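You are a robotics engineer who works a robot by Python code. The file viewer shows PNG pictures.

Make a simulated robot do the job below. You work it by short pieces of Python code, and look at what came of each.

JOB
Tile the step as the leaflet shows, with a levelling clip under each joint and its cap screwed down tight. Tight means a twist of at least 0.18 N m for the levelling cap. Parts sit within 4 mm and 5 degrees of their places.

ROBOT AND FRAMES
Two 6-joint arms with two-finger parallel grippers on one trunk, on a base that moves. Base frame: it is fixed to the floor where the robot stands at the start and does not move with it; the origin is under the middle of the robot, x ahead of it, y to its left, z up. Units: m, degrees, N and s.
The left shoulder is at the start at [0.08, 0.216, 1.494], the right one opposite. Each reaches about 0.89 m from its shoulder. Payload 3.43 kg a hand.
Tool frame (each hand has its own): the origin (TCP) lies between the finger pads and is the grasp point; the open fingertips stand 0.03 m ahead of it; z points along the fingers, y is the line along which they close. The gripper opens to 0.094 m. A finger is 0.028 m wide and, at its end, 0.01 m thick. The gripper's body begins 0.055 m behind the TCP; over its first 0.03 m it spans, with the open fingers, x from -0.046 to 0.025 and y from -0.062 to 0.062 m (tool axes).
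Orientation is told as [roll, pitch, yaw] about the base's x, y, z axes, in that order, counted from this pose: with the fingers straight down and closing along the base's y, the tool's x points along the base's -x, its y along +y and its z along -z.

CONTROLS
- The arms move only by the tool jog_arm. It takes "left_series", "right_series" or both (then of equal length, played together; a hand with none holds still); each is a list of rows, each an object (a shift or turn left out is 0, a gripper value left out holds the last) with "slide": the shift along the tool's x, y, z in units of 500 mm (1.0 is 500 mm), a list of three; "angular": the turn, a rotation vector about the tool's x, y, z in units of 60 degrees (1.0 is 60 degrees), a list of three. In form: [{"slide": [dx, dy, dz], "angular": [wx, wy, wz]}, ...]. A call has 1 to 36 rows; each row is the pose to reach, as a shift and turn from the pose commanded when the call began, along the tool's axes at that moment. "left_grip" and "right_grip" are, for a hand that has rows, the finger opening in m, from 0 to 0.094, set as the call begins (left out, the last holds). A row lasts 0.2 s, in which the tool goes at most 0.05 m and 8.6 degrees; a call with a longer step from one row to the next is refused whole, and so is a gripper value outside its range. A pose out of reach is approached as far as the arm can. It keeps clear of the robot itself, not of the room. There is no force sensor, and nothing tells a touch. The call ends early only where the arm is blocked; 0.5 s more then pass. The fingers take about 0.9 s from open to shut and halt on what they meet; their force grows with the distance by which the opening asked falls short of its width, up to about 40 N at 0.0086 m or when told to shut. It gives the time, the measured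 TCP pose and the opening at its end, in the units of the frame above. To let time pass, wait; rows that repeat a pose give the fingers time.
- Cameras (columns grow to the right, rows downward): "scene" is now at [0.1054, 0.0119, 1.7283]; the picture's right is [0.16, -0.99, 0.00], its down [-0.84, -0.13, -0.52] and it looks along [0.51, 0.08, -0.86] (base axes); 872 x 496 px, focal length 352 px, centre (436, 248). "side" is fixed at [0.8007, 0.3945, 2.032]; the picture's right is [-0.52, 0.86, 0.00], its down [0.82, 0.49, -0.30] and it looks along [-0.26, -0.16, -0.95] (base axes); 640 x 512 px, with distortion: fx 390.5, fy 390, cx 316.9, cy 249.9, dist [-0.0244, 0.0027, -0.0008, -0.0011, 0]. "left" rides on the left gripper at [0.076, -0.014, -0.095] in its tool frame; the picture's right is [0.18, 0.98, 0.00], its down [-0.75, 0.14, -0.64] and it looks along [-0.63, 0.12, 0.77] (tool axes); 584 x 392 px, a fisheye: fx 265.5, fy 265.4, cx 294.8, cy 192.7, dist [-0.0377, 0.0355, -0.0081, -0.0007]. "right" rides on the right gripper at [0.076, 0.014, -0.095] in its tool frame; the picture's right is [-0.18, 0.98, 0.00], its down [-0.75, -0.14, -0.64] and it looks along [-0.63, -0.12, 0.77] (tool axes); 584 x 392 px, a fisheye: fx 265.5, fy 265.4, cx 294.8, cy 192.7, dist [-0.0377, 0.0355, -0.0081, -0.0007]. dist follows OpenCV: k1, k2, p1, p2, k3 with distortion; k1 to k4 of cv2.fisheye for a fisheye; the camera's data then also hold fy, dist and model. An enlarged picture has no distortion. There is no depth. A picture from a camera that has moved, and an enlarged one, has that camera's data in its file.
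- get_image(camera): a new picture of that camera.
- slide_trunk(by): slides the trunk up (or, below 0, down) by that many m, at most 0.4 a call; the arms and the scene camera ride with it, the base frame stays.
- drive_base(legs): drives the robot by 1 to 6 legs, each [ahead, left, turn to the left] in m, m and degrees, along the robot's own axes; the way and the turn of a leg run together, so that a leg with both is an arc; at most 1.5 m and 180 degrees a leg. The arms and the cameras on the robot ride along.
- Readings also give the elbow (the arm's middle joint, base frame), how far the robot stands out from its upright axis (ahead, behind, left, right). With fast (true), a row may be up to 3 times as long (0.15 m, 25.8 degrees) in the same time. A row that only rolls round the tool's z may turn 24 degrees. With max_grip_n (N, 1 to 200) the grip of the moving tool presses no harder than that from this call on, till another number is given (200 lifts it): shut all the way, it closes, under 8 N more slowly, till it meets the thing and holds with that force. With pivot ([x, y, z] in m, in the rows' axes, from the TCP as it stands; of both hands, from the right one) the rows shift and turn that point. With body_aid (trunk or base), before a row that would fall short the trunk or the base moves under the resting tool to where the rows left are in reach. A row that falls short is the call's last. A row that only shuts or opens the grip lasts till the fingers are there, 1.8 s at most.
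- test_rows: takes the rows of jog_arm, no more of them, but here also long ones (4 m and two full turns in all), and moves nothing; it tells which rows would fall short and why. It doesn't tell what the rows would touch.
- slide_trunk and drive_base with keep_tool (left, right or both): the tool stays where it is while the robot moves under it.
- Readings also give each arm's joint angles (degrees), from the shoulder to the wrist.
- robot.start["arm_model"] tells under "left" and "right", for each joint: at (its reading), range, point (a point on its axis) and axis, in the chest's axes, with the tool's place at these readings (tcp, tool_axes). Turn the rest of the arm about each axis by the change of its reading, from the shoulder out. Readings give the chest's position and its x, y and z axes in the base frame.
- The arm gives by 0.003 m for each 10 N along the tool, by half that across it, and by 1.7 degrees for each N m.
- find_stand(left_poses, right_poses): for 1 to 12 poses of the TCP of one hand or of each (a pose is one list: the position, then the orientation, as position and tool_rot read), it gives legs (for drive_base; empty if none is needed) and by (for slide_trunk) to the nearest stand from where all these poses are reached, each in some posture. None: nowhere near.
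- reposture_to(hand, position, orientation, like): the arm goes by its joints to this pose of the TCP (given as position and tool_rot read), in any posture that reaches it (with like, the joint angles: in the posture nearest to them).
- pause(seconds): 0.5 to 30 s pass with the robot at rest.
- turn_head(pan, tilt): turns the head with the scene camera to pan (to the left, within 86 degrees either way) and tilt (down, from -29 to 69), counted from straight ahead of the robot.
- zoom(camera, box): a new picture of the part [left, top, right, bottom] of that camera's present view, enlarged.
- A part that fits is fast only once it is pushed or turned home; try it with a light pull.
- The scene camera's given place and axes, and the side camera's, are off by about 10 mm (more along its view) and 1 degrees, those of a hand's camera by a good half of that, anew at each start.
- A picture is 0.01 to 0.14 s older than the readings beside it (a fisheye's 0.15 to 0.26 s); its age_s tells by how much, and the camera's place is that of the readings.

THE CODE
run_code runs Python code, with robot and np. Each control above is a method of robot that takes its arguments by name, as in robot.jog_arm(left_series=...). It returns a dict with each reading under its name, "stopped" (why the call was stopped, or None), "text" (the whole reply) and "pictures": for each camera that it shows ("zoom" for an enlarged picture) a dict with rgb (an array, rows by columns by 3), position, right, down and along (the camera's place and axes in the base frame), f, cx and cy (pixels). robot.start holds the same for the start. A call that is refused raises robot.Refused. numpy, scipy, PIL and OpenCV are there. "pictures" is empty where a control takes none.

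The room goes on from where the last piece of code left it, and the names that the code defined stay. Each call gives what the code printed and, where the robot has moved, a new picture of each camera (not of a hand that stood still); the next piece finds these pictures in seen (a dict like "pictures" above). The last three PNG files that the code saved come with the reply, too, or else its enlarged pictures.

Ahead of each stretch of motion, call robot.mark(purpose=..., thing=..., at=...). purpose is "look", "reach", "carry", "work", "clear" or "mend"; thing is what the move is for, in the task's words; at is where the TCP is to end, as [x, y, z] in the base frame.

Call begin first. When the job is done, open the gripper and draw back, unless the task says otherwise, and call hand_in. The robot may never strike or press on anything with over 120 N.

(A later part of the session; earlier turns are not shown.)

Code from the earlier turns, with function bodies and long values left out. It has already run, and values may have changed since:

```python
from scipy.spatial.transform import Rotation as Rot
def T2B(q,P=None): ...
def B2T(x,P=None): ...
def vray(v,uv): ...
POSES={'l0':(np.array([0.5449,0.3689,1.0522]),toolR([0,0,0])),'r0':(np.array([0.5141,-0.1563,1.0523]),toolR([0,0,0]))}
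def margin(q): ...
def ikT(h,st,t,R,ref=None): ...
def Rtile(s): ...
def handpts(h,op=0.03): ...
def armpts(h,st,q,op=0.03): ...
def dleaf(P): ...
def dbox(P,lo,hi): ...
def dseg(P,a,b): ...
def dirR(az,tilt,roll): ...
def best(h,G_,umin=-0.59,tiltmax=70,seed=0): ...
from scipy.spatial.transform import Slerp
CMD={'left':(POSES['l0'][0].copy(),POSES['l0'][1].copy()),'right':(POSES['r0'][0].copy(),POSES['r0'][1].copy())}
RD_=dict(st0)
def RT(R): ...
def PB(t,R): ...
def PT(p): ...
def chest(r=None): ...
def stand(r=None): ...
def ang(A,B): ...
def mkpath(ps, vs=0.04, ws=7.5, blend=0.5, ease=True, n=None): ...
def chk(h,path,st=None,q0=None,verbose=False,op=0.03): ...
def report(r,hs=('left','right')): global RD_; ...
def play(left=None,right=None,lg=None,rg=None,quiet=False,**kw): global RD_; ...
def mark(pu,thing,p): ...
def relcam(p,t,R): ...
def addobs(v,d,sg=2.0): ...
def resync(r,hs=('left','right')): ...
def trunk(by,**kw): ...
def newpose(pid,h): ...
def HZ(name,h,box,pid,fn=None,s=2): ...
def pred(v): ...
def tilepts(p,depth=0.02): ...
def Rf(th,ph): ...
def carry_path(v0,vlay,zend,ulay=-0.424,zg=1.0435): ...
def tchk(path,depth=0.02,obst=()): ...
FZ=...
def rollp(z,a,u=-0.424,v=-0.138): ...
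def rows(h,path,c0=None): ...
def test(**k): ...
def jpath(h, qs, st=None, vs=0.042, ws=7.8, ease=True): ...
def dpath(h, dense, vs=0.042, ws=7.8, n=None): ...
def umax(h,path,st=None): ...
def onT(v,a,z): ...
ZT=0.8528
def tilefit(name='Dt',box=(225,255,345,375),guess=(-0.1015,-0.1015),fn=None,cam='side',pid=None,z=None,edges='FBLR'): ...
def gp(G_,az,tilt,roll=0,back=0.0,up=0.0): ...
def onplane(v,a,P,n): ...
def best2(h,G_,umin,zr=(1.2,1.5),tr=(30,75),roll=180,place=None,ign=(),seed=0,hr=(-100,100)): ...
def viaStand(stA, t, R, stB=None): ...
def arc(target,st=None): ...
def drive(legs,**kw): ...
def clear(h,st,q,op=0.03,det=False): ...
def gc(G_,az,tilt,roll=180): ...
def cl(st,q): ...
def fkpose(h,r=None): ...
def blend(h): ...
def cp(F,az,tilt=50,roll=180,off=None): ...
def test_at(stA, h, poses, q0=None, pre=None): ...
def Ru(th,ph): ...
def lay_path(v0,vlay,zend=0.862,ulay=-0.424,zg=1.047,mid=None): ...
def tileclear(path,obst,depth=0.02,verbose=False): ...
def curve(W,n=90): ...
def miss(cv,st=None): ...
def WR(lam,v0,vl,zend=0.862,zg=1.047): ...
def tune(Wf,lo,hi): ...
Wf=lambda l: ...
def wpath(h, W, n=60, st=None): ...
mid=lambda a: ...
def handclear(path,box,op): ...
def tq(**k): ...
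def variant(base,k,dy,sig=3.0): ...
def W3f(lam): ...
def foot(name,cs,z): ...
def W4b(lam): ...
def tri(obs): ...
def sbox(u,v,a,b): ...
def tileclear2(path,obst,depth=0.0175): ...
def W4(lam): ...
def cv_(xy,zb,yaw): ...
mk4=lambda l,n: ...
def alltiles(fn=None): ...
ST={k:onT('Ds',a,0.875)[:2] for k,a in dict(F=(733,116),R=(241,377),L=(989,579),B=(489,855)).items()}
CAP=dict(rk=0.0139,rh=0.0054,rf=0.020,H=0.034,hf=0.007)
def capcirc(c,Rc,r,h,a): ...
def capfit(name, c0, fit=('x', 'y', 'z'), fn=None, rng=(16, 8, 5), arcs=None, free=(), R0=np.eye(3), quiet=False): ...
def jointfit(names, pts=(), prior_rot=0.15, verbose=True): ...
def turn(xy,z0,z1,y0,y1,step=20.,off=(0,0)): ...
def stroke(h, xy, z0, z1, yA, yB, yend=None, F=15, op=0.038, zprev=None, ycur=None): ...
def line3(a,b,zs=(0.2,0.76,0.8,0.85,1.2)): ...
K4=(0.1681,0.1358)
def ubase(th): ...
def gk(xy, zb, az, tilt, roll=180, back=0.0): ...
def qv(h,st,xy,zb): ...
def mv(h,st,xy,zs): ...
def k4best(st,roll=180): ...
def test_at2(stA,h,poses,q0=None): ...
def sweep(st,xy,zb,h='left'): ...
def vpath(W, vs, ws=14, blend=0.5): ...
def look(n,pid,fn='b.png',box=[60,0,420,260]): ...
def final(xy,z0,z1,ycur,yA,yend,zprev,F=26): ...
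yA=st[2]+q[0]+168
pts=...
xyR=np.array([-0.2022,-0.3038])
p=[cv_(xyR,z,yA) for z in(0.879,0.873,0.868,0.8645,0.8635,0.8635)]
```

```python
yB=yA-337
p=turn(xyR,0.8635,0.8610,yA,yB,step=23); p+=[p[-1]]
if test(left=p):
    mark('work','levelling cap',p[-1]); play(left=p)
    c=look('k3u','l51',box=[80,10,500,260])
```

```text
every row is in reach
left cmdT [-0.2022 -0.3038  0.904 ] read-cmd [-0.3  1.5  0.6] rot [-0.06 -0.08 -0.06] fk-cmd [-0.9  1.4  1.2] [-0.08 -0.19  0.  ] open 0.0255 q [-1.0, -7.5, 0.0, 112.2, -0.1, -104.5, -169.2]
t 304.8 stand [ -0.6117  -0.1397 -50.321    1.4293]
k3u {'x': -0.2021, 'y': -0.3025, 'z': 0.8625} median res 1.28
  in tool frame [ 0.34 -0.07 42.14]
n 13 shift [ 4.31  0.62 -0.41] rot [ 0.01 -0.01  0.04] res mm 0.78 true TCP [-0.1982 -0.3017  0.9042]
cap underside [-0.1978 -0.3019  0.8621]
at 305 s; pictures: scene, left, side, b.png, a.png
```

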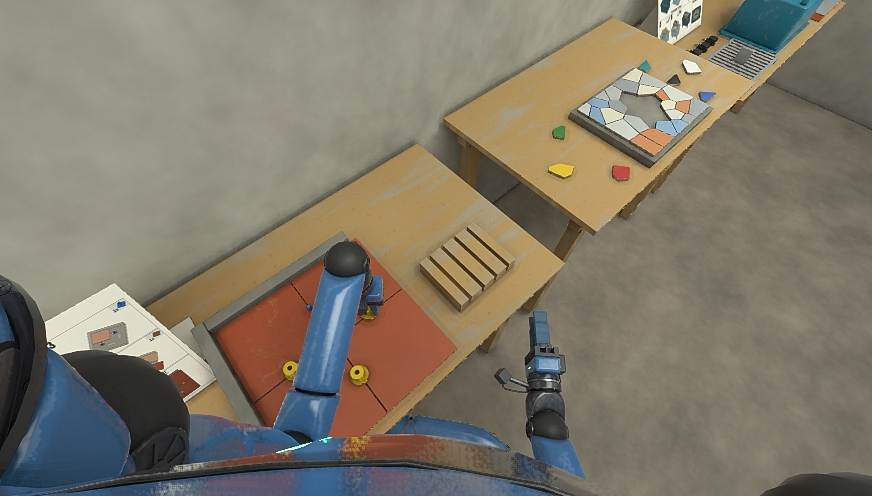

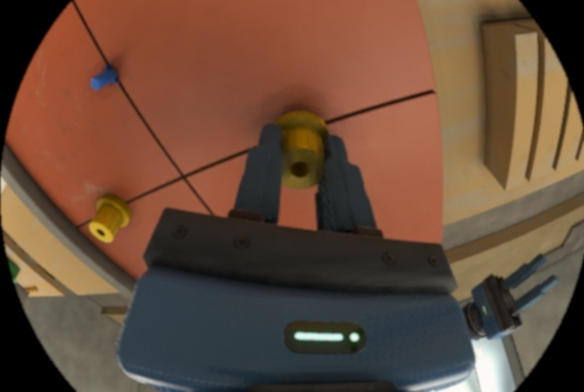

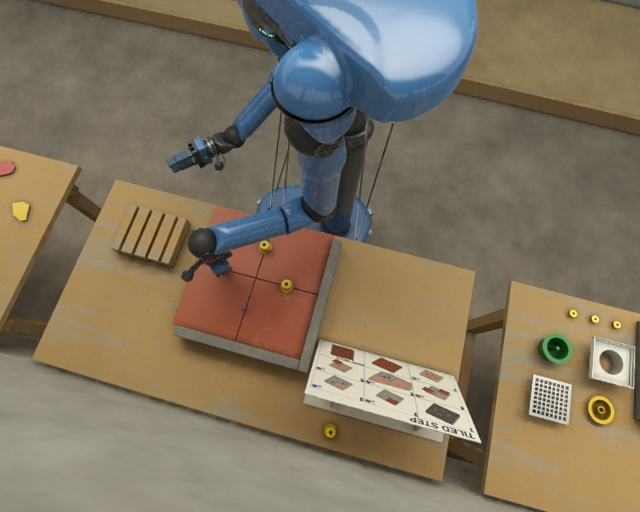

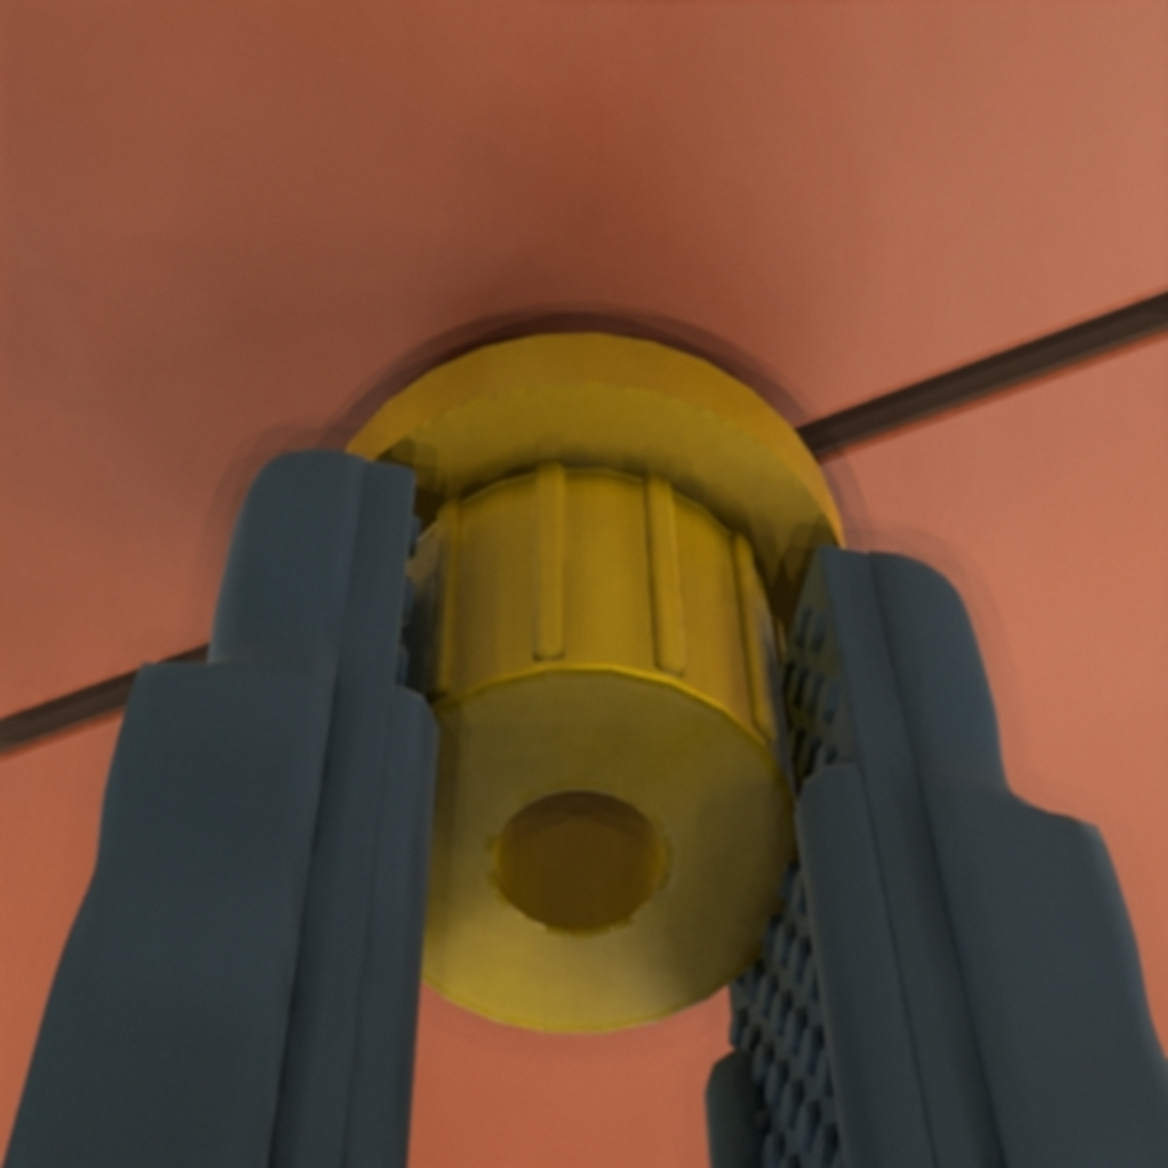

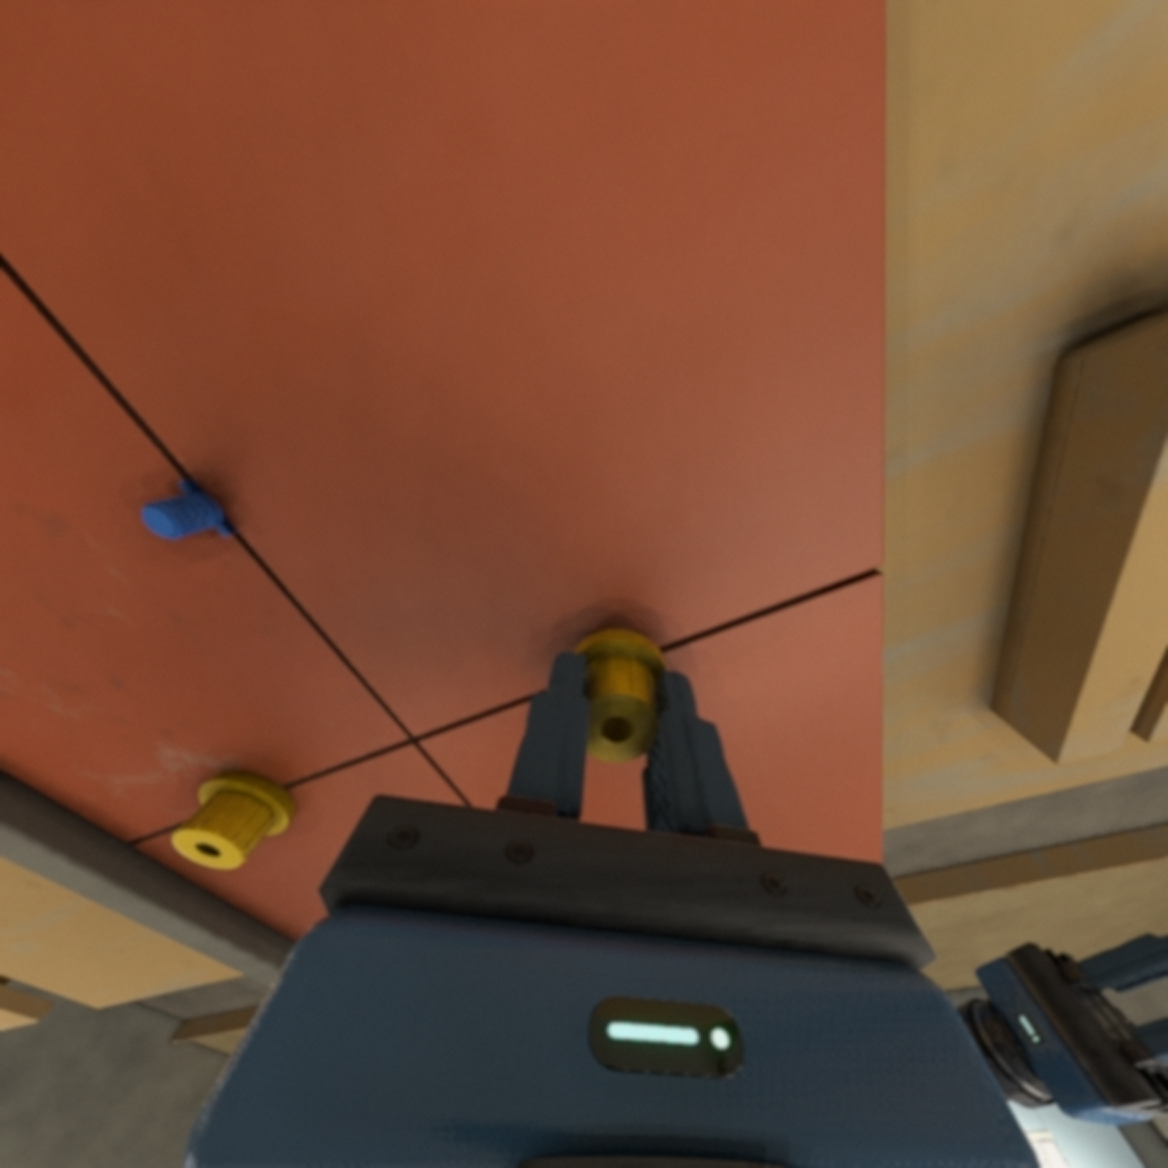

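```python
z=0.8623; zp=0.8610; tot=337
for i in range(3):
    r=stroke('left',xyR,z,z-0.0032,yB+315,yB,F=24,zprev=zp); tot+=315
    zp=z-0.0032; z-=0.00305
    if r.get('stopped') or not 0.024<r['left_opening']<0.028: break
print(tot,zp)
```

```text
left cmdT [-0.2022 -0.3038  0.9021] read-cmd [0.4 0.5 1.1] rot [ 0.15 -0.13  0.04] fk-cmd [-0.2  0.5  0.9] [ 0.07 -0.07  0.  ] open 0.0251 q [-1.0, -7.2, 0.0, 111.5, -0.1, -104.3, -169.2]
t 313.1 stand [ -0.612   -0.1394 -50.321    1.4293]
left cmdT [-0.2022 -0.3038  0.899 ] read-cmd [-1.5  0.7  1.5] rot [ 0.    0.   -0.06] fk-cmd [-0.8  0.6  0.7] [-0.08 -0.06 -0.02] open 0.0253 q [-1.0, -7.4, 0.0, 111.1, 0.0, -103.6, -169.2]
t 321.4 stand [ -0.6121  -0.1393 -50.321    1.4293]
left cmdT [-0.2022 -0.3038  0.896 ] read-cmd [-1.  -0.7  0.3] rot [0.28 0.02 0.04] fk-cmd [-1.6  1.2 -0.1] [0.36 0.03 0.02] open 0.0251 q [-1.2, -7.4, 0.0, 110.4, -0.2, -103.3, -169.0]
t 329.6 stand [ -0.612   -0.1393 -50.321    1.4293]
1282 0.853
at 330 s; pictures: scene, left, side
```

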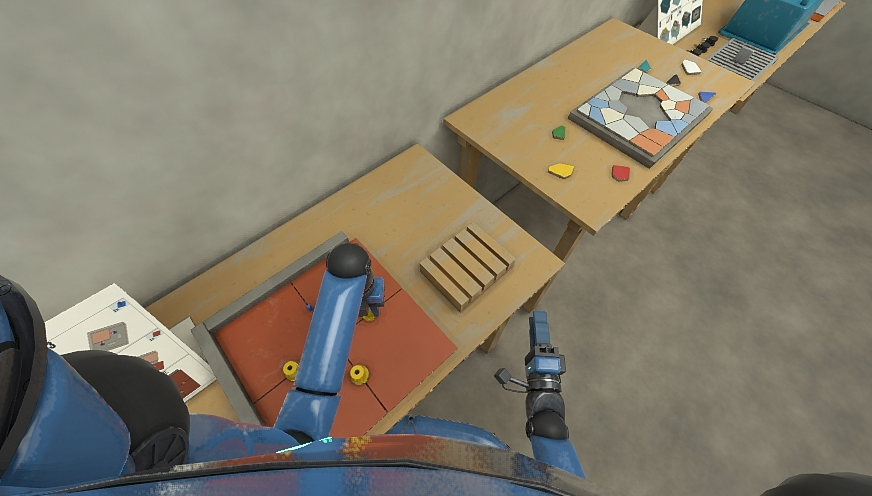

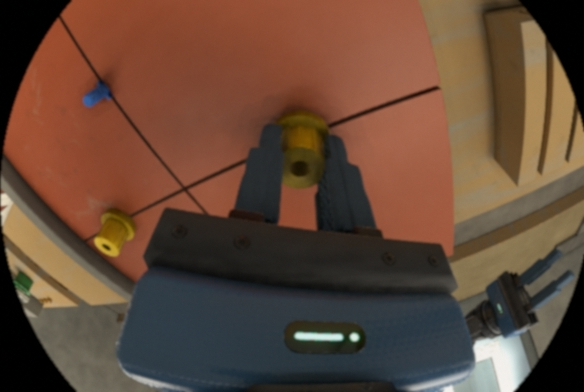

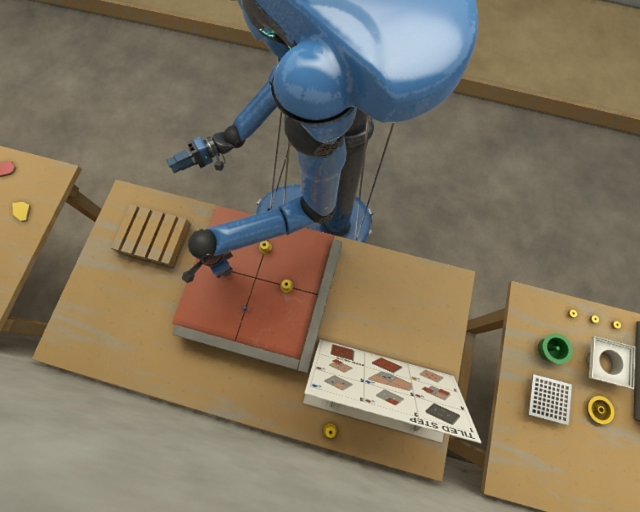

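```python
r=final(xyR,0.8535,0.852,yB,yB+225,yB+27,zp)
```

```text
left cmdT [-0.2022 -0.3038  0.895 ] read-cmd [-0.  -0.7  0.8] rot [-0.1   0.02  0.74] fk-cmd [-1.1  1.   0.4] [ 0.   -0.    0.68] open 0.0253 q [-1.0, -7.5, 0.0, 110.4, 0.0, -102.9, -141.5]
t 336.7 stand [ -0.6121  -0.1393 -50.321    1.4293]
at 337 s; pictures: scene, left, side
```

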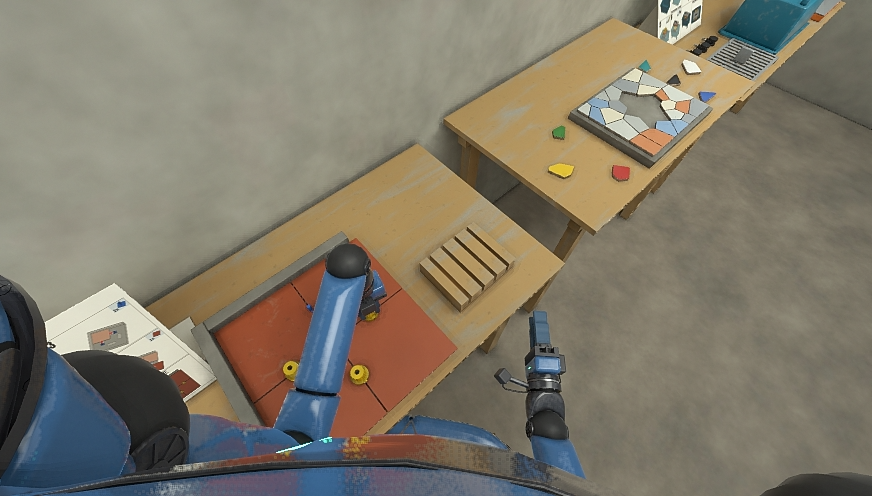

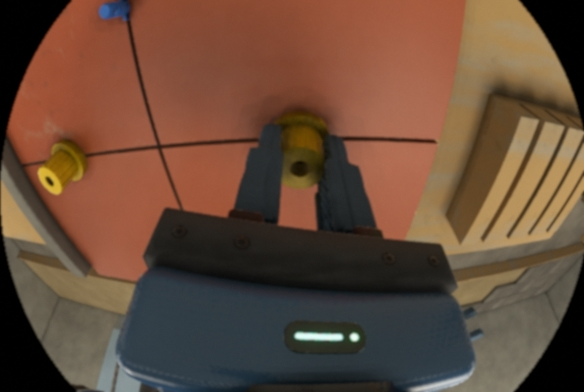

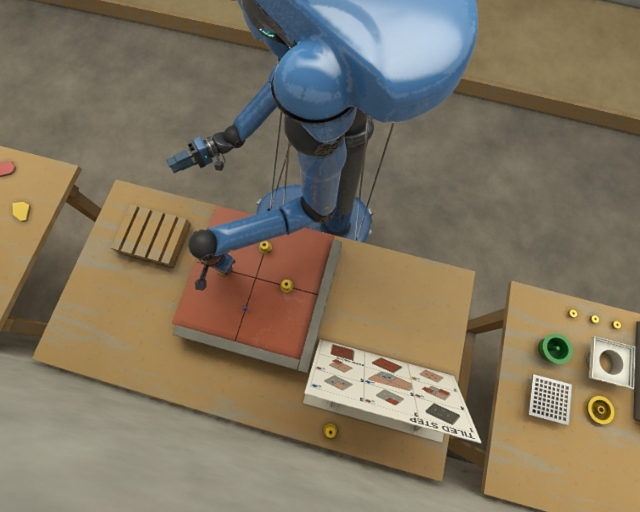

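```python
st=stand(); print(st, k4best(st))
for az,tl in ((70,50),(65,50),(65,55),(70,55)):
  print(az,tl)
  for back in (0,0.02,0.04,0.07,0.1,0.14,0.18):
    t,R=gk(K4,0.8,az,tl,180,back); q=ikT('left',st,t,R,np.array([54,35,0,28,-59,-55,-81.]))
    print('  ',back,t.round(3),None if q is None else (q.round(0),{k:round(float(v),3) for k,v in clear('left',st,q,0.042,True).items() if k in('leaf','wall','kerb','strut','k4')}))
```

```text
[np.float64(-0.6121054048241513), np.float64(-0.13933535271248898), np.float64(-50.321022278253956), np.float64(1.4293)] (0.024, 65, 55, 'strut', [54.0, 32.0, 0.0, 28.0, -67.0, -52.0, -78.0])
70 50
   0 [0.162 0.119 0.841] (array([ 54.,  37.,   0.,  23., -60., -54., -79.]), {'leaf': 0.029, 'wall': 0.028, 'kerb': 0.057, 'strut': 0.025, 'k4': 0.001})
   0.02 [0.157 0.105 0.853] (array([ 53.,  31.,   0.,  37., -55., -59., -86.]), {'leaf': 0.042, 'wall': 0.033, 'kerb': 0.055, 'strut': 0.028, 'k4': 0.009})
   0.04 [0.151 0.09  0.866] (array([ 51.,  27.,   0.,  46., -53., -64., -90.]), {'leaf': 0.054, 'wall': 0.038, 'kerb': 0.055, 'strut': 0.033, 'k4': 0.025})
   0.07 [0.144 0.069 0.886] (array([ 48.,  24.,   0.,  55., -51., -69., -93.]), {'leaf': 0.039, 'wall': 0.046, 'kerb': 0.057, 'strut': 0.044, 'k4': 0.052})
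   0.1 [0.136 0.047 0.905] (array([ 46.,  21.,   0.,  63., -50., -74., -96.]), {'leaf': 0.024, 'wall': 0.054, 'kerb': 0.065, 'strut': 0.059, 'k4': 0.08})
   0.14 [0.125 0.018 0.93 ] (array([ 42.,  19.,   0.,  71., -49., -81., -98.]), {'leaf': 0.023, 'wall': 0.065, 'kerb': 0.074, 'strut': 0.08, 'k4': 0.119})
   0.18 [ 0.115 -0.011  0.956] (array([ 39.,  18.,   0.,  77., -49., -87., -99.]), {'leaf': 0.048, 'wall': 0.075, 'kerb': 0.084, 'strut': 0.105, 'k4': 0.159})
65 50
   0 [0.161 0.12  0.841] (array([ 55.,  31.,   0.,  35., -57., -52., -88.]), {'leaf': 0.023, 'wall': 0.028, 'kerb': 0.053, 'strut': 0.024, 'k4': 0.001})
   0.02 [0.154 0.106 0.853] (array([ 53.,  26.,   0.,  45., -54., -57., -93.]), {'leaf': 0.035, 'wall': 0.035, 'kerb': 0.049, 'strut': 0.025, 'k4': 0.009})
   0.04 [0.148 0.092 0.866] (array([ 52.,  23.,   0.,  52., -52., -61., -96.]), {'leaf': 0.048, 'wall': 0.041, 'kerb': 0.049, 'strut': 0.03, 'k4': 0.025})
   0.07 [0.138 0.071 0.886] (array([ 49.,  20.,   0.,  61., -50., -66., -99.]), {'leaf': 0.033, 'wall': 0.051, 'kerb': 0.05, 'strut': 0.038, 'k4': 0.052})
   0.1 [0.128 0.05  0.905] (array([  47.,   17.,    0.,   69.,  -49.,  -71., -101.]), {'leaf': 0.015, 'wall': 0.061, 'kerb': 0.059, 'strut': 0.052, 'k4': 0.08})
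   0.14 [0.115 0.022 0.93 ] (array([  43.,   15.,    0.,   77.,  -48.,  -78., -103.]), {'leaf': 0.011, 'wall': 0.074, 'kerb': 0.067, 'strut': 0.072, 'k4': 0.119})
   0.18 [ 0.102 -0.005  0.956] (array([  39.,   13.,    0.,   84.,  -48.,  -84., -104.]), {'leaf': 0.038, 'wall': 0.087, 'kerb': 0.076, 'strut': 0.095, 'k4': 0.159})
65 55
   0 [0.16  0.118 0.839] (array([ 54.,  32.,   0.,  28., -67., -52., -78.]), {'leaf': 0.034, 'wall': 0.029, 'kerb': 0.046, 'strut': 0.023, 'k4': 0.001})
   0.02 [0.153 0.103 0.851] (array([ 52.,  27.,   0.,  40., -62., -56., -85.]), {'leaf': 0.047, 'wall': 0.036, 'kerb': 0.04, 'strut': 0.023, 'k4': 0.009})
   0.04 [0.146 0.088 0.862] (array([ 50.,  24.,   0.,  48., -59., -60., -88.]), {'leaf': 0.049, 'wall': 0.043, 'kerb': 0.04, 'strut': 0.029, 'k4': 0.025})
   0.07 [0.136 0.066 0.879] (array([ 47.,  20.,   0.,  58., -57., -65., -92.]), {'leaf': 0.031, 'wall': 0.053, 'kerb': 0.04, 'strut': 0.038, 'k4': 0.052})
   0.1 [0.125 0.044 0.897] (array([ 45.,  17.,   0.,  65., -56., -70., -95.]), {'leaf': 0.019, 'wall': 0.063, 'kerb': 0.045, 'strut': 0.053, 'k4': 0.08})
   0.14 [0.111 0.014 0.919] (array([ 41.,  14.,   0.,  73., -55., -76., -97.]), {'leaf': 0.027, 'wall': 0.077, 'kerb': 0.057, 'strut': 0.075, 'k4': 0.12})
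   0.18 [ 0.098 -0.016  0.942] (array([ 36.,  13.,   0.,  80., -54., -82., -98.]), {'leaf': 0.055, 'wall': 0.091, 'kerb': 0.064, 'strut': 0.1, 'k4': 0.159})
70 55
   0 [0.161 0.117 0.839] None
   0.02 [0.156 0.102 0.851] (array([ 51.,  33.,   0.,  30., -64., -59., -77.]), {'leaf': 0.053, 'wall': 0.034, 'kerb': 0.048, 'strut': 0.026, 'k4': 0.009})
   0.04 [0.15  0.087 0.862] (array([ 49.,  28.,   0.,  40., -60., -63., -82.]), {'leaf': 0.054, 'wall': 0.04, 'kerb': 0.048, 'strut': 0.032, 'k4': 0.025})
   0.07 [0.142 0.064 0.879] (array([ 47.,  24.,   0.,  51., -58., -68., -86.]), {'leaf': 0.039, 'wall': 0.048, 'kerb': 0.048, 'strut': 0.043, 'k4': 0.052})
   0.1 [0.133 0.04  0.897] (array([ 44.,  22.,   0.,  58., -56., -73., -89.]), {'leaf': 0.03, 'wall': 0.056, 'kerb': 0.052, 'strut': 0.059, 'k4': 0.08})
   0.14 [0.122 0.01  0.919] (array([ 40.,  19.,   0.,  66., -55., -80., -92.]), {'leaf': 0.038, 'wall': 0.068, 'kerb': 0.065, 'strut': 0.083, 'k4': 0.12})
   0.18 [ 0.111 -0.021  0.942] (array([ 36.,  18.,   0.,  72., -55., -86., -93.]), {'leaf': 0.063, 'wall': 0.079, 'kerb': 0.072, 'strut': 0.11, 'k4': 0.159})
at 337 s; pictures: none, as the robot has not moved
```

```python
def onv(n,px,v):
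    o,d=vray(n,px); oT=B2T(o); dT=B2T(o+d)-oT; return oT+dT*(v-oT[1])/dT[1]
for px in [(570,900),(690,948),(900,1018),(1168,1102)]: print(px,onv('k4h',px,0.122).round(3))
print('plate corner',onT('k4h',(388,888),0.803).round(3),'k4',onT('k4h',(537,1044),0.834).round(4), 'wall foot',onT('k4h',(888,1113),0.8).round(3))
AZ,TL=68,50
tg,Rg=gk(K4,0.8,AZ,TL); print(tg.round(4))
for P_ in [tg,tg-Rg[:,2]*0.02,tg-Rg[:,2]*0.04,(0.150,0.06,0.872),(0.148,0.03,0.877),(0.145,0.0,0.882),(0.14,-0.04,0.89),(0.13,-0.08,0.90),(0.1,-0.12,0.925),(0.05,-0.16,0.94)]:
    q=ikT('left',st,np.array(P_),Rg,np.array([54,35,0,28,-59,-55,-81.]))
    print(np.round(P_,3),None if q is None else (q.round(0),{k:round(float(v),3) for k,v in clear('left',st,q,0.042,True).items() if k in('leaf','wall','kerb','strut','k4')}))
```

```text
(570, 900) [0.104 0.122 0.803]
(690, 948) [0.091 0.122 0.857]
(900, 1018) [0.076 0.122 0.905]
(1168, 1102) [0.066 0.122 0.937]
plate corner [0.114 0.037 0.803] k4 [0.1674 0.1338 0.834 ] wall foot [0.215 0.474 0.8  ]
[0.1614 0.1191 0.8405]
[0.161 0.119 0.841] (array([ 55.,  34.,   0.,  29., -59., -54., -83.]), {'leaf': 0.027, 'wall': 0.028, 'kerb': 0.055, 'strut': 0.025, 'k4': 0.001})
[0.156 0.105 0.853] (array([ 53.,  29.,   0.,  41., -55., -58., -89.]), {'leaf': 0.039, 'wall': 0.034, 'kerb': 0.053, 'strut': 0.026, 'k4': 0.009})
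[0.15  0.091 0.866] (array([ 51.,  26.,   0.,  49., -53., -63., -92.]), {'leaf': 0.052, 'wall': 0.04, 'kerb': 0.053, 'strut': 0.032, 'k4': 0.025})
[0.15  0.06  0.872] (array([ 48.,  25.,   0.,  50., -52., -66., -91.]), {'leaf': 0.051, 'wall': 0.04, 'kerb': 0.054, 'strut': 0.049, 'k4': 0.044})
[0.148 0.03  0.877] (array([ 44.,  25.,   0.,  52., -52., -70., -90.]), {'leaf': 0.051, 'wall': 0.042, 'kerb': 0.054, 'strut': 0.07, 'k4': 0.069})
[0.145 0.    0.882] (array([ 41.,  25.,   0.,  53., -52., -73., -88.]), {'leaf': 0.062, 'wall': 0.045, 'kerb': 0.055, 'strut': 0.093, 'k4': 0.097})
[ 0.14 -0.04  0.89] (array([ 36.,  25.,   0.,  54., -51., -77., -87.]), {'leaf': 0.087, 'wall': 0.05, 'kerb': 0.056, 'strut': 0.129, 'k4': 0.136})
[ 0.13 -0.08  0.9 ] (array([ 31.,  25.,   0.,  57., -51., -82., -85.]), {'leaf': 0.118, 'wall': 0.06, 'kerb': 0.057, 'strut': 0.165, 'k4': 0.178})
[ 0.1   -0.12   0.925] (array([ 25.,  21.,   0.,  67., -50., -91., -87.]), {'leaf': 0.143, 'wall': 0.09, 'kerb': 0.052, 'strut': 0.201, 'k4': 0.232})
[ 0.05 -0.16  0.94] (array([  18.,   16.,    0.,   77.,  -50., -100.,  -86.]), {'leaf': 0.161, 'wall': 0.14, 'kerb': 0.039, 'strut': 0.238, 'k4': 0.29})
at 337 s; pictures: none, as the robot has not moved
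```

```python
_clear1=clear
def clear(h,st,q,op=0.03,det=False):
    c=_clear1(h,st,q,op,True); P,r=armpts(h,st,q,op)
    c['strut']=(dseg(P,(0.105,0.122,0.8),(0.045,0.122,1.01))-r-0.004).min(); c.pop('k3'); c.pop('rack')
    c['caps']=min((dseg(P,(x,y,0.85),(x,y,0.872))-r-0.016).min() for x,y in (ST['F'],ST['L'],ST['R']))
    return c if det else min(c.values())
t0,R0=PT(CMD['left'])
sl=Slerp([0,1],Rot.from_matrix([R0,Rg]))
ps=[PB(t0,R0),PB(t0+[0,0,0.036],R0),PB((-0.13,-0.28,0.945),sl(0.3).as_matrix()),PB((0.04,-0.19,0.945),sl(0.75).as_matrix()),PB((0.13,-0.08,0.905),Rg),PB((0.148,0.03,0.878),Rg),PB(tg-Rg[:,2]*0.045,Rg)]
p=mkpath(ps,[0.02,0.04,0.045,0.045,0.04,0.025],ws=7.8); p+=[p[-1]]
chk('left',p,op=0.042,verbose=True); test(left=p)
```

```text
[-0.202 -0.304  0.902] [  -1.   -7.    0.  111.    0. -104. -142.]
[-0.202 -0.304  0.92 ] [  -1.   -7.    0.  114.    0. -107. -142.]
[-0.193 -0.301  0.932] [  -1.   -6.    0.  116.   -2. -109. -140.]
[-0.174 -0.294  0.937] [   0.   -5.    0.  115.   -7. -109. -136.]
[-0.154 -0.288  0.94 ] [   1.   -4.    0.  114.  -11. -109. -132.]
[-0.133 -0.281  0.944] [   1.   -2.    0.  113.  -16. -109. -128.]
[-0.105 -0.267  0.945] [   4.   -1.    0.  110.  -21. -108. -126.]
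[-0.074 -0.25   0.945] [   7.    1.    0.  107.  -25. -106. -123.]
[-0.043 -0.234  0.945] [  10.    4.    0.  103.  -29. -104. -120.]
[-0.012 -0.218  0.945] [  13.    7.    0.   98.  -33. -101. -116.]
[ 0.019 -0.201  0.945] [  16.   10.    0.   92.  -37.  -99. -111.]
[ 0.049 -0.179  0.941] [  19.   13.    0.   86.  -40.  -96. -106.]
[ 0.076 -0.146  0.929] [  23.   16.    0.   79.  -44.  -92. -101.]
[ 0.103 -0.113  0.917] [ 27.  19.   0.  70. -47. -88. -94.]
[ 0.127 -0.079  0.905] [ 31.  24.   0.  60. -50. -83. -88.]
[ 0.136 -0.042  0.896] [ 36.  24.   0.  57. -51. -79. -88.]
[ 0.142 -0.004  0.886] [ 40.  24.   0.  55. -51. -74. -89.]
[0.147 0.031 0.878] [ 44.  25.   0.  53. -52. -70. -90.]
[0.148 0.056 0.874] [ 47.  25.   0.  52. -52. -67. -91.]
[0.148 0.079 0.871] [ 50.  25.   0.  51. -52. -64. -93.]
[0.148 0.087 0.869] [ 51.  25.   0.  50. -52. -64. -93.]
[0.148 0.087 0.869] [ 51.  25.   0.  50. -52. -64. -93.]
left rows 22 margin 5.7 max dq 10 {'leaf': 0.048, 'wall': 0.041, 'kerb': 0.037, 'strut': 0.029, 'k4': 0.029, 'elbow-bed': 0.101, 'caps': 0.006} end q [ 51.  25.   0.  50. -52. -64. -93.]
every row is in reach
at 337 s; pictures: scene, side
```

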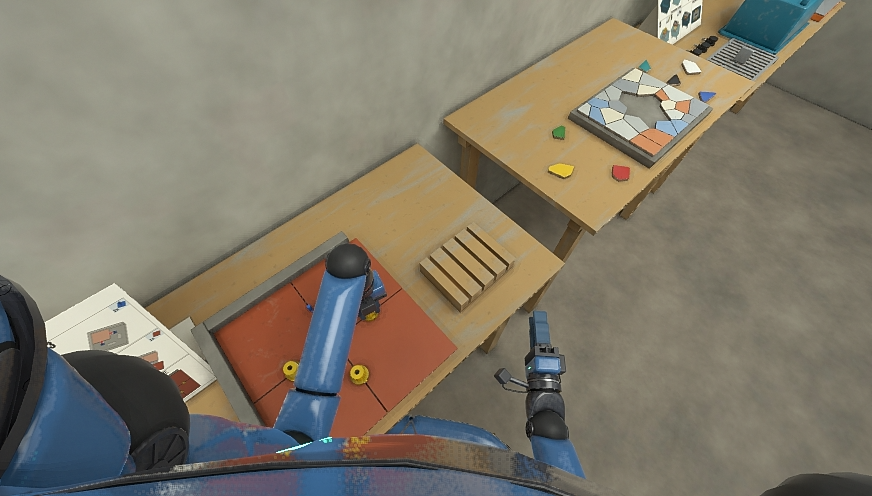

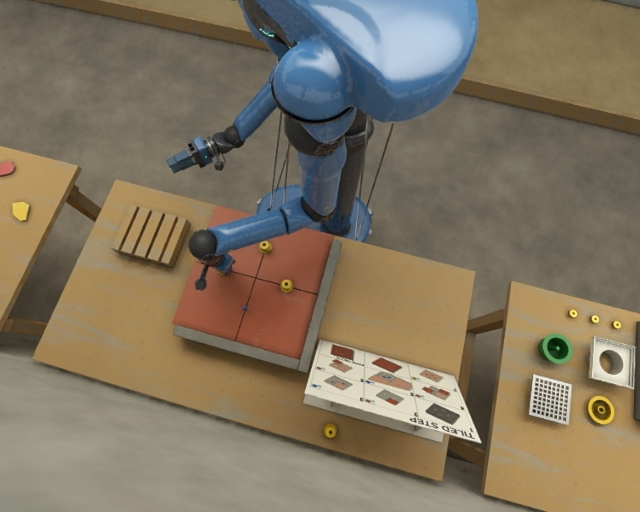

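```python
mark('clear','levelling cap',p[2]); play(left=[CMD['left']],lg=0.044,quiet=True); print(RD_['left_opening'])
if RD_['left_opening']>0.04:
    mark('reach','levelling cap',p[-1]); play(left=p)
    HZ('k4a','left',[215,50,385,220],'l52','a.png')
```

```text
0.0447
left cmdT [0.1485 0.0872 0.8694] read-cmd [-2.2 -0.5 -0.3] rot [ 0.16 -0.13 -0.14] fk-cmd [-1.5  0.5 -0.1] [ 0.13 -0.05 -0.1 ] open 0.0447 q [50.9, 24.6, 0.0, 51.0, -52.3, -63.5, -93.1]
t 342.3 stand [ -0.6118  -0.1395 -50.321    1.4293]
at 342 s; pictures: scene, left, side, a.png
```

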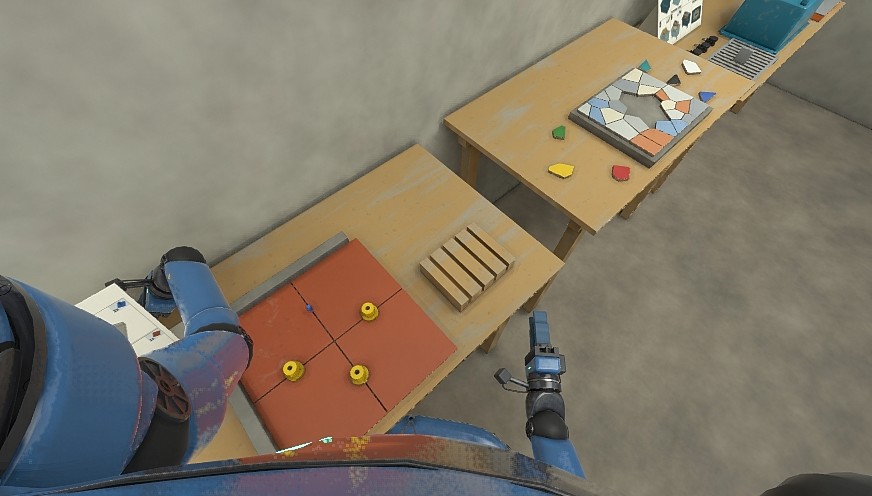

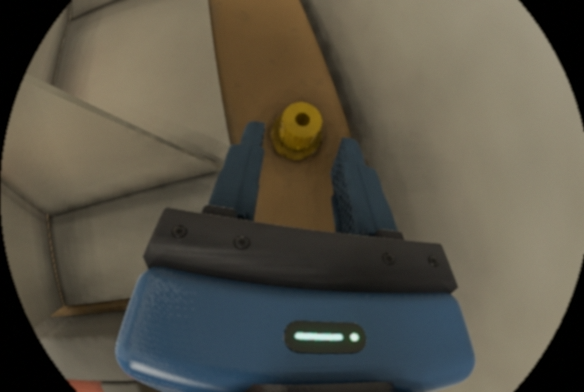

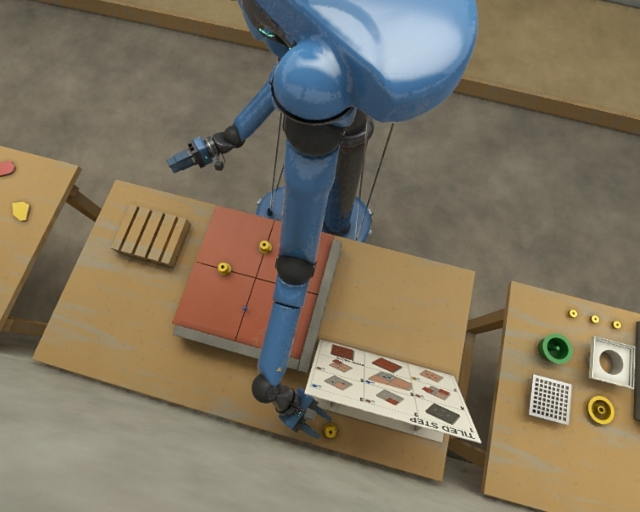

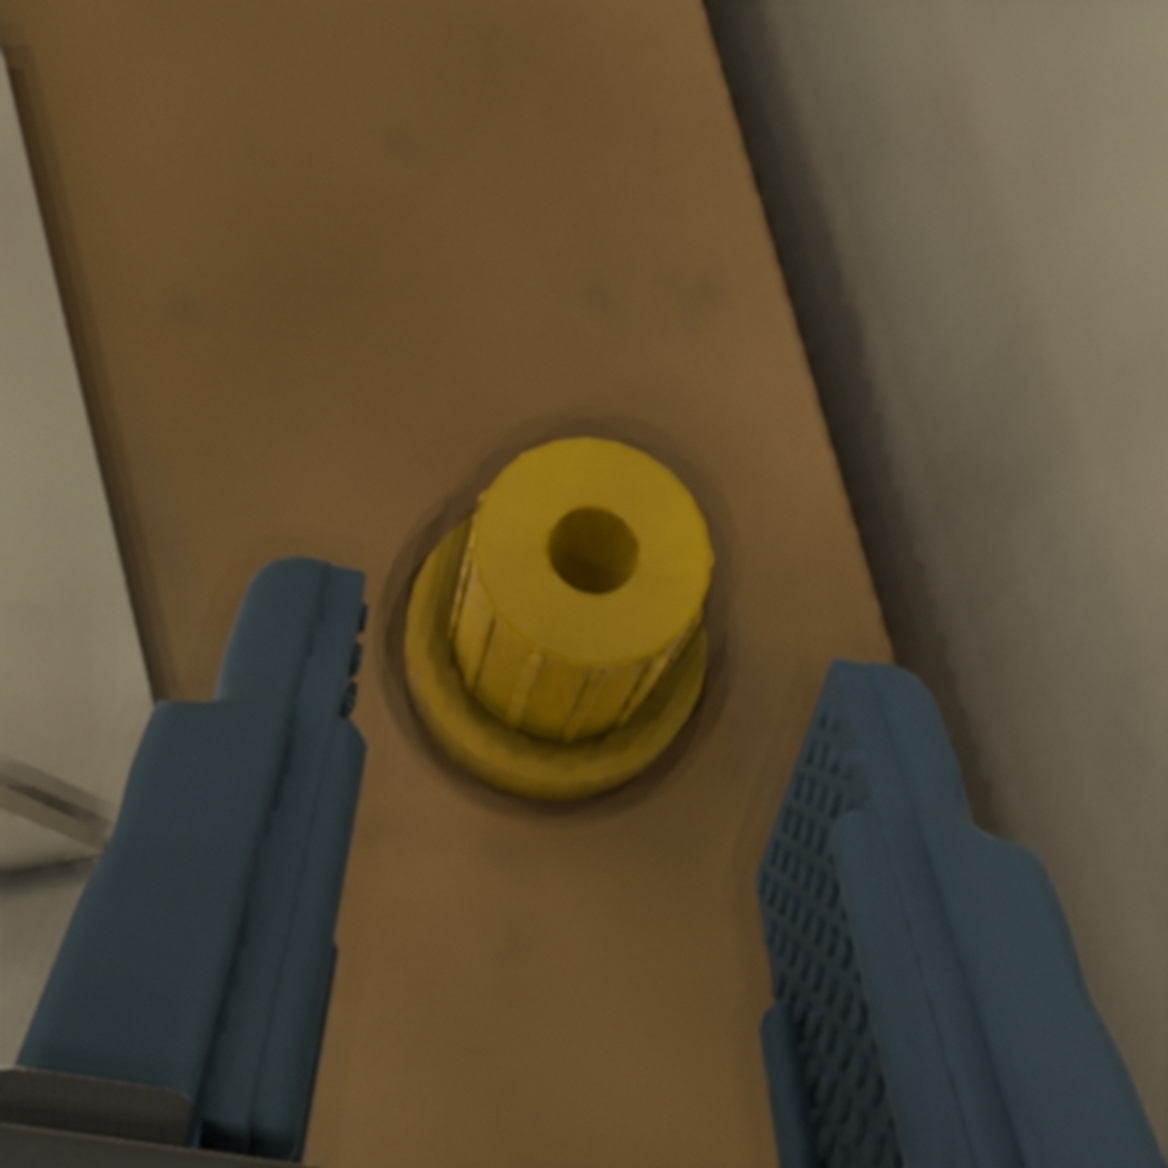

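```python
c,P=capfit('k4a',np.array([K4[0],K4[1],0.8]),fn='a.png',rng=(30,12,5))
t,R=PT(CMD['left']); print('expected in tool',(R.T@(np.array([K4[0],K4[1],0.8])-t)*1000).round(2))
tp,Rp=POSES['l52']; ct=Rp.T@(T2B(c)-tp); print('cap by cmd pose',(t+R@ct).round(4))
FZ('sz3','side',[245,360,355,450],'b.png')
```

```text
k4a {'x': 0.167, 'y': 0.1342, 'z': 0.7993} median res 0.9
  in tool frame [-20.46   1.23  84.56]
expected in tool [-19.47  -0.    84.81]
cap by cmd pose [0.1689 0.1346 0.7994]
at 342 s; pictures: a.png, b.png
```

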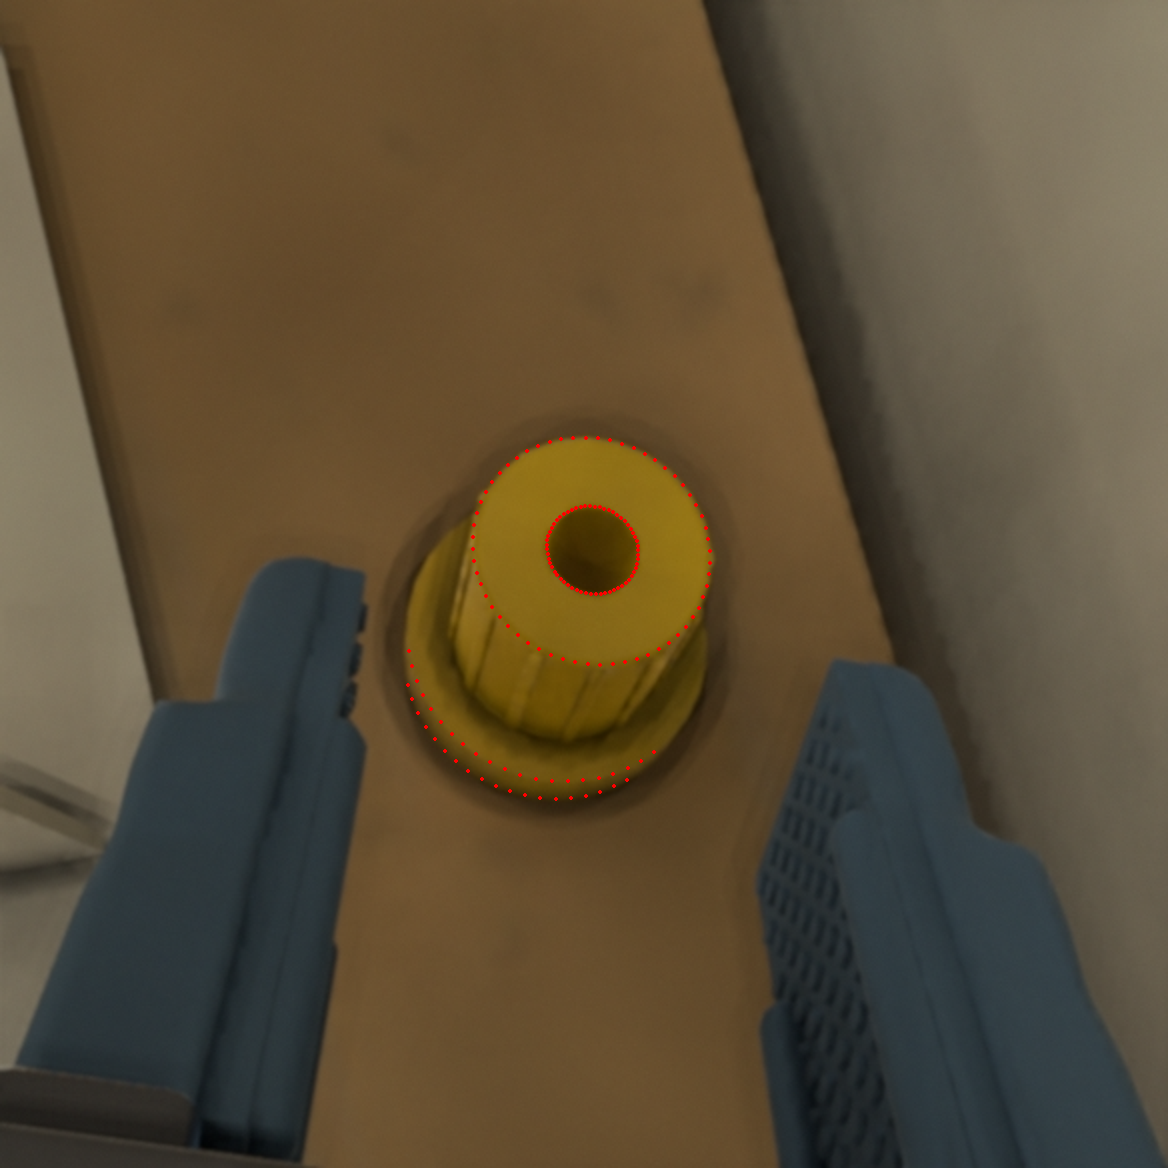

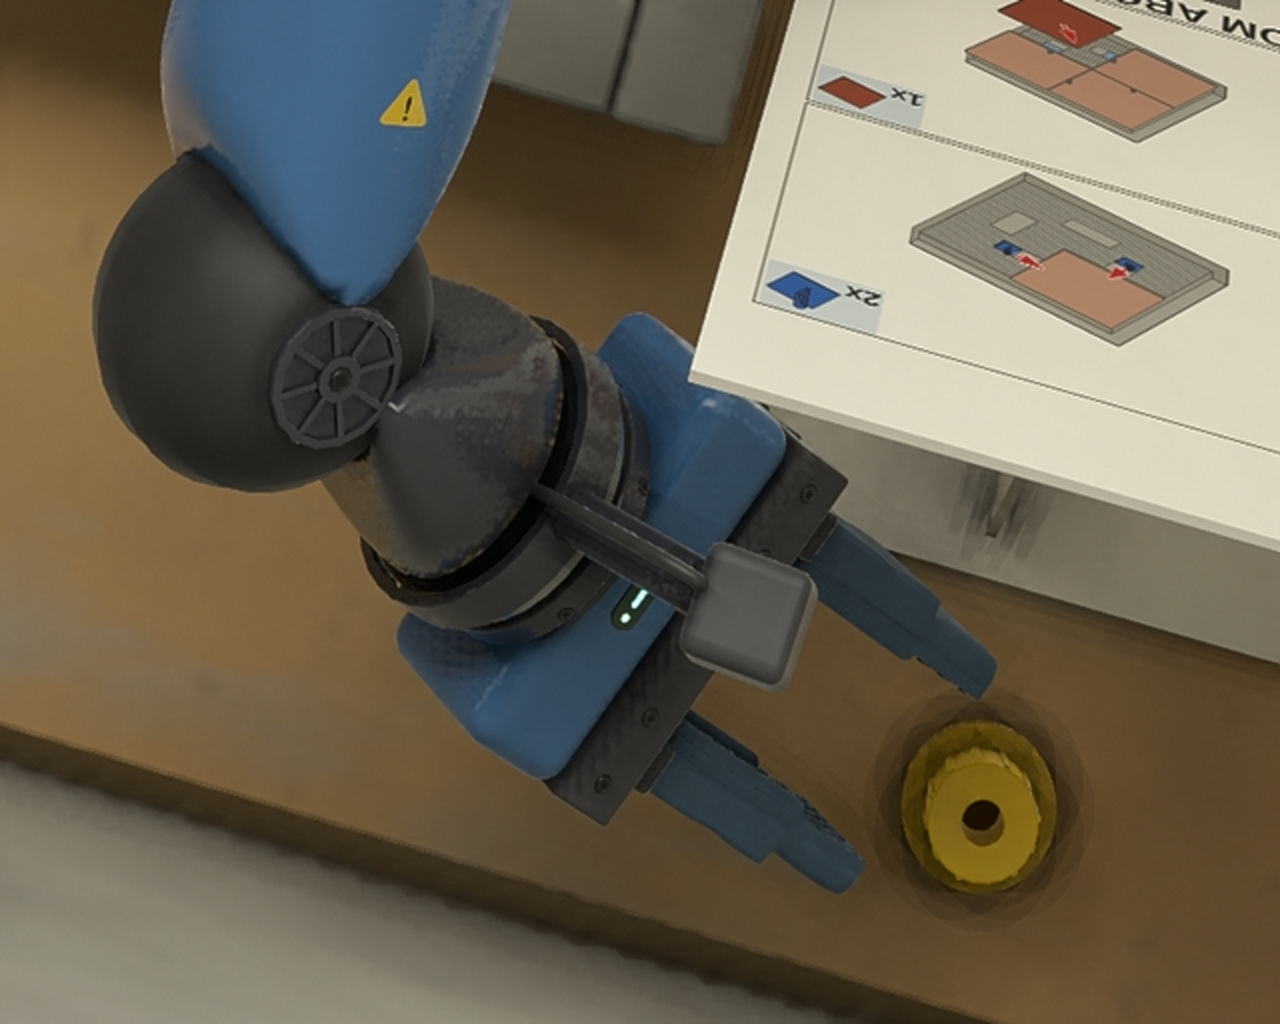

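```python
tg2,_=gk((0.1689,0.1346),0.7998,AZ,TL)
p=mkpath([CMD['left'],PB(tg2-Rg[:,2]*0.02,Rg),PB(tg2,Rg)],[0.015,0.01])
chk('left',p,op=0.044)
if test(left=p):
    mark('reach','levelling cap',p[-1]); r=play(left=p)
    if not r.get('stopped'):
        play(left=[CMD['left']],lg=0.0,max_grip_n=24)
        HZ('k4g','left',[240,80,360,215],'l53','a.png')
```

```text
left rows 6 margin 6.3 max dq 5 {'leaf': 0.028, 'wall': 0.026, 'kerb': 0.053, 'strut': 0.022, 'k4': 0.001, 'elbow-bed': 0.09, 'caps': 0.15} end q [ 54.  34.   0.  28. -59. -53. -83.]
every row is in reach
left cmdT [0.1622 0.1179 0.8403] read-cmd [-0.4  0.5 -0.1] rot [ 0.19 -0.08 -0.16] fk-cmd [-1.8  1.6 -0.4] [ 0.2  -0.07 -0.08] open 0.0447 q [54.5, 33.6, 0.0, 29.4, -58.9, -53.6, -83.1]
t 343.8 stand [ -0.6117  -0.1391 -50.321    1.4293]
left cmdT [0.1622 0.1179 0.8403] read-cmd [-0.2  1.5 -0.5] rot [ 0.19 -0.08 -0.16] fk-cmd [-1.7  0.4 -0.2] [ 0.18 -0.16 -0.11] open 0.0266 q [54.4, 33.6, 0.0, 29.4, -58.9, -53.6, -83.0]
t 345.0 stand [ -0.6121  -0.1393 -50.321    1.4293]
at 345 s; pictures: scene, left, side, a.png
```

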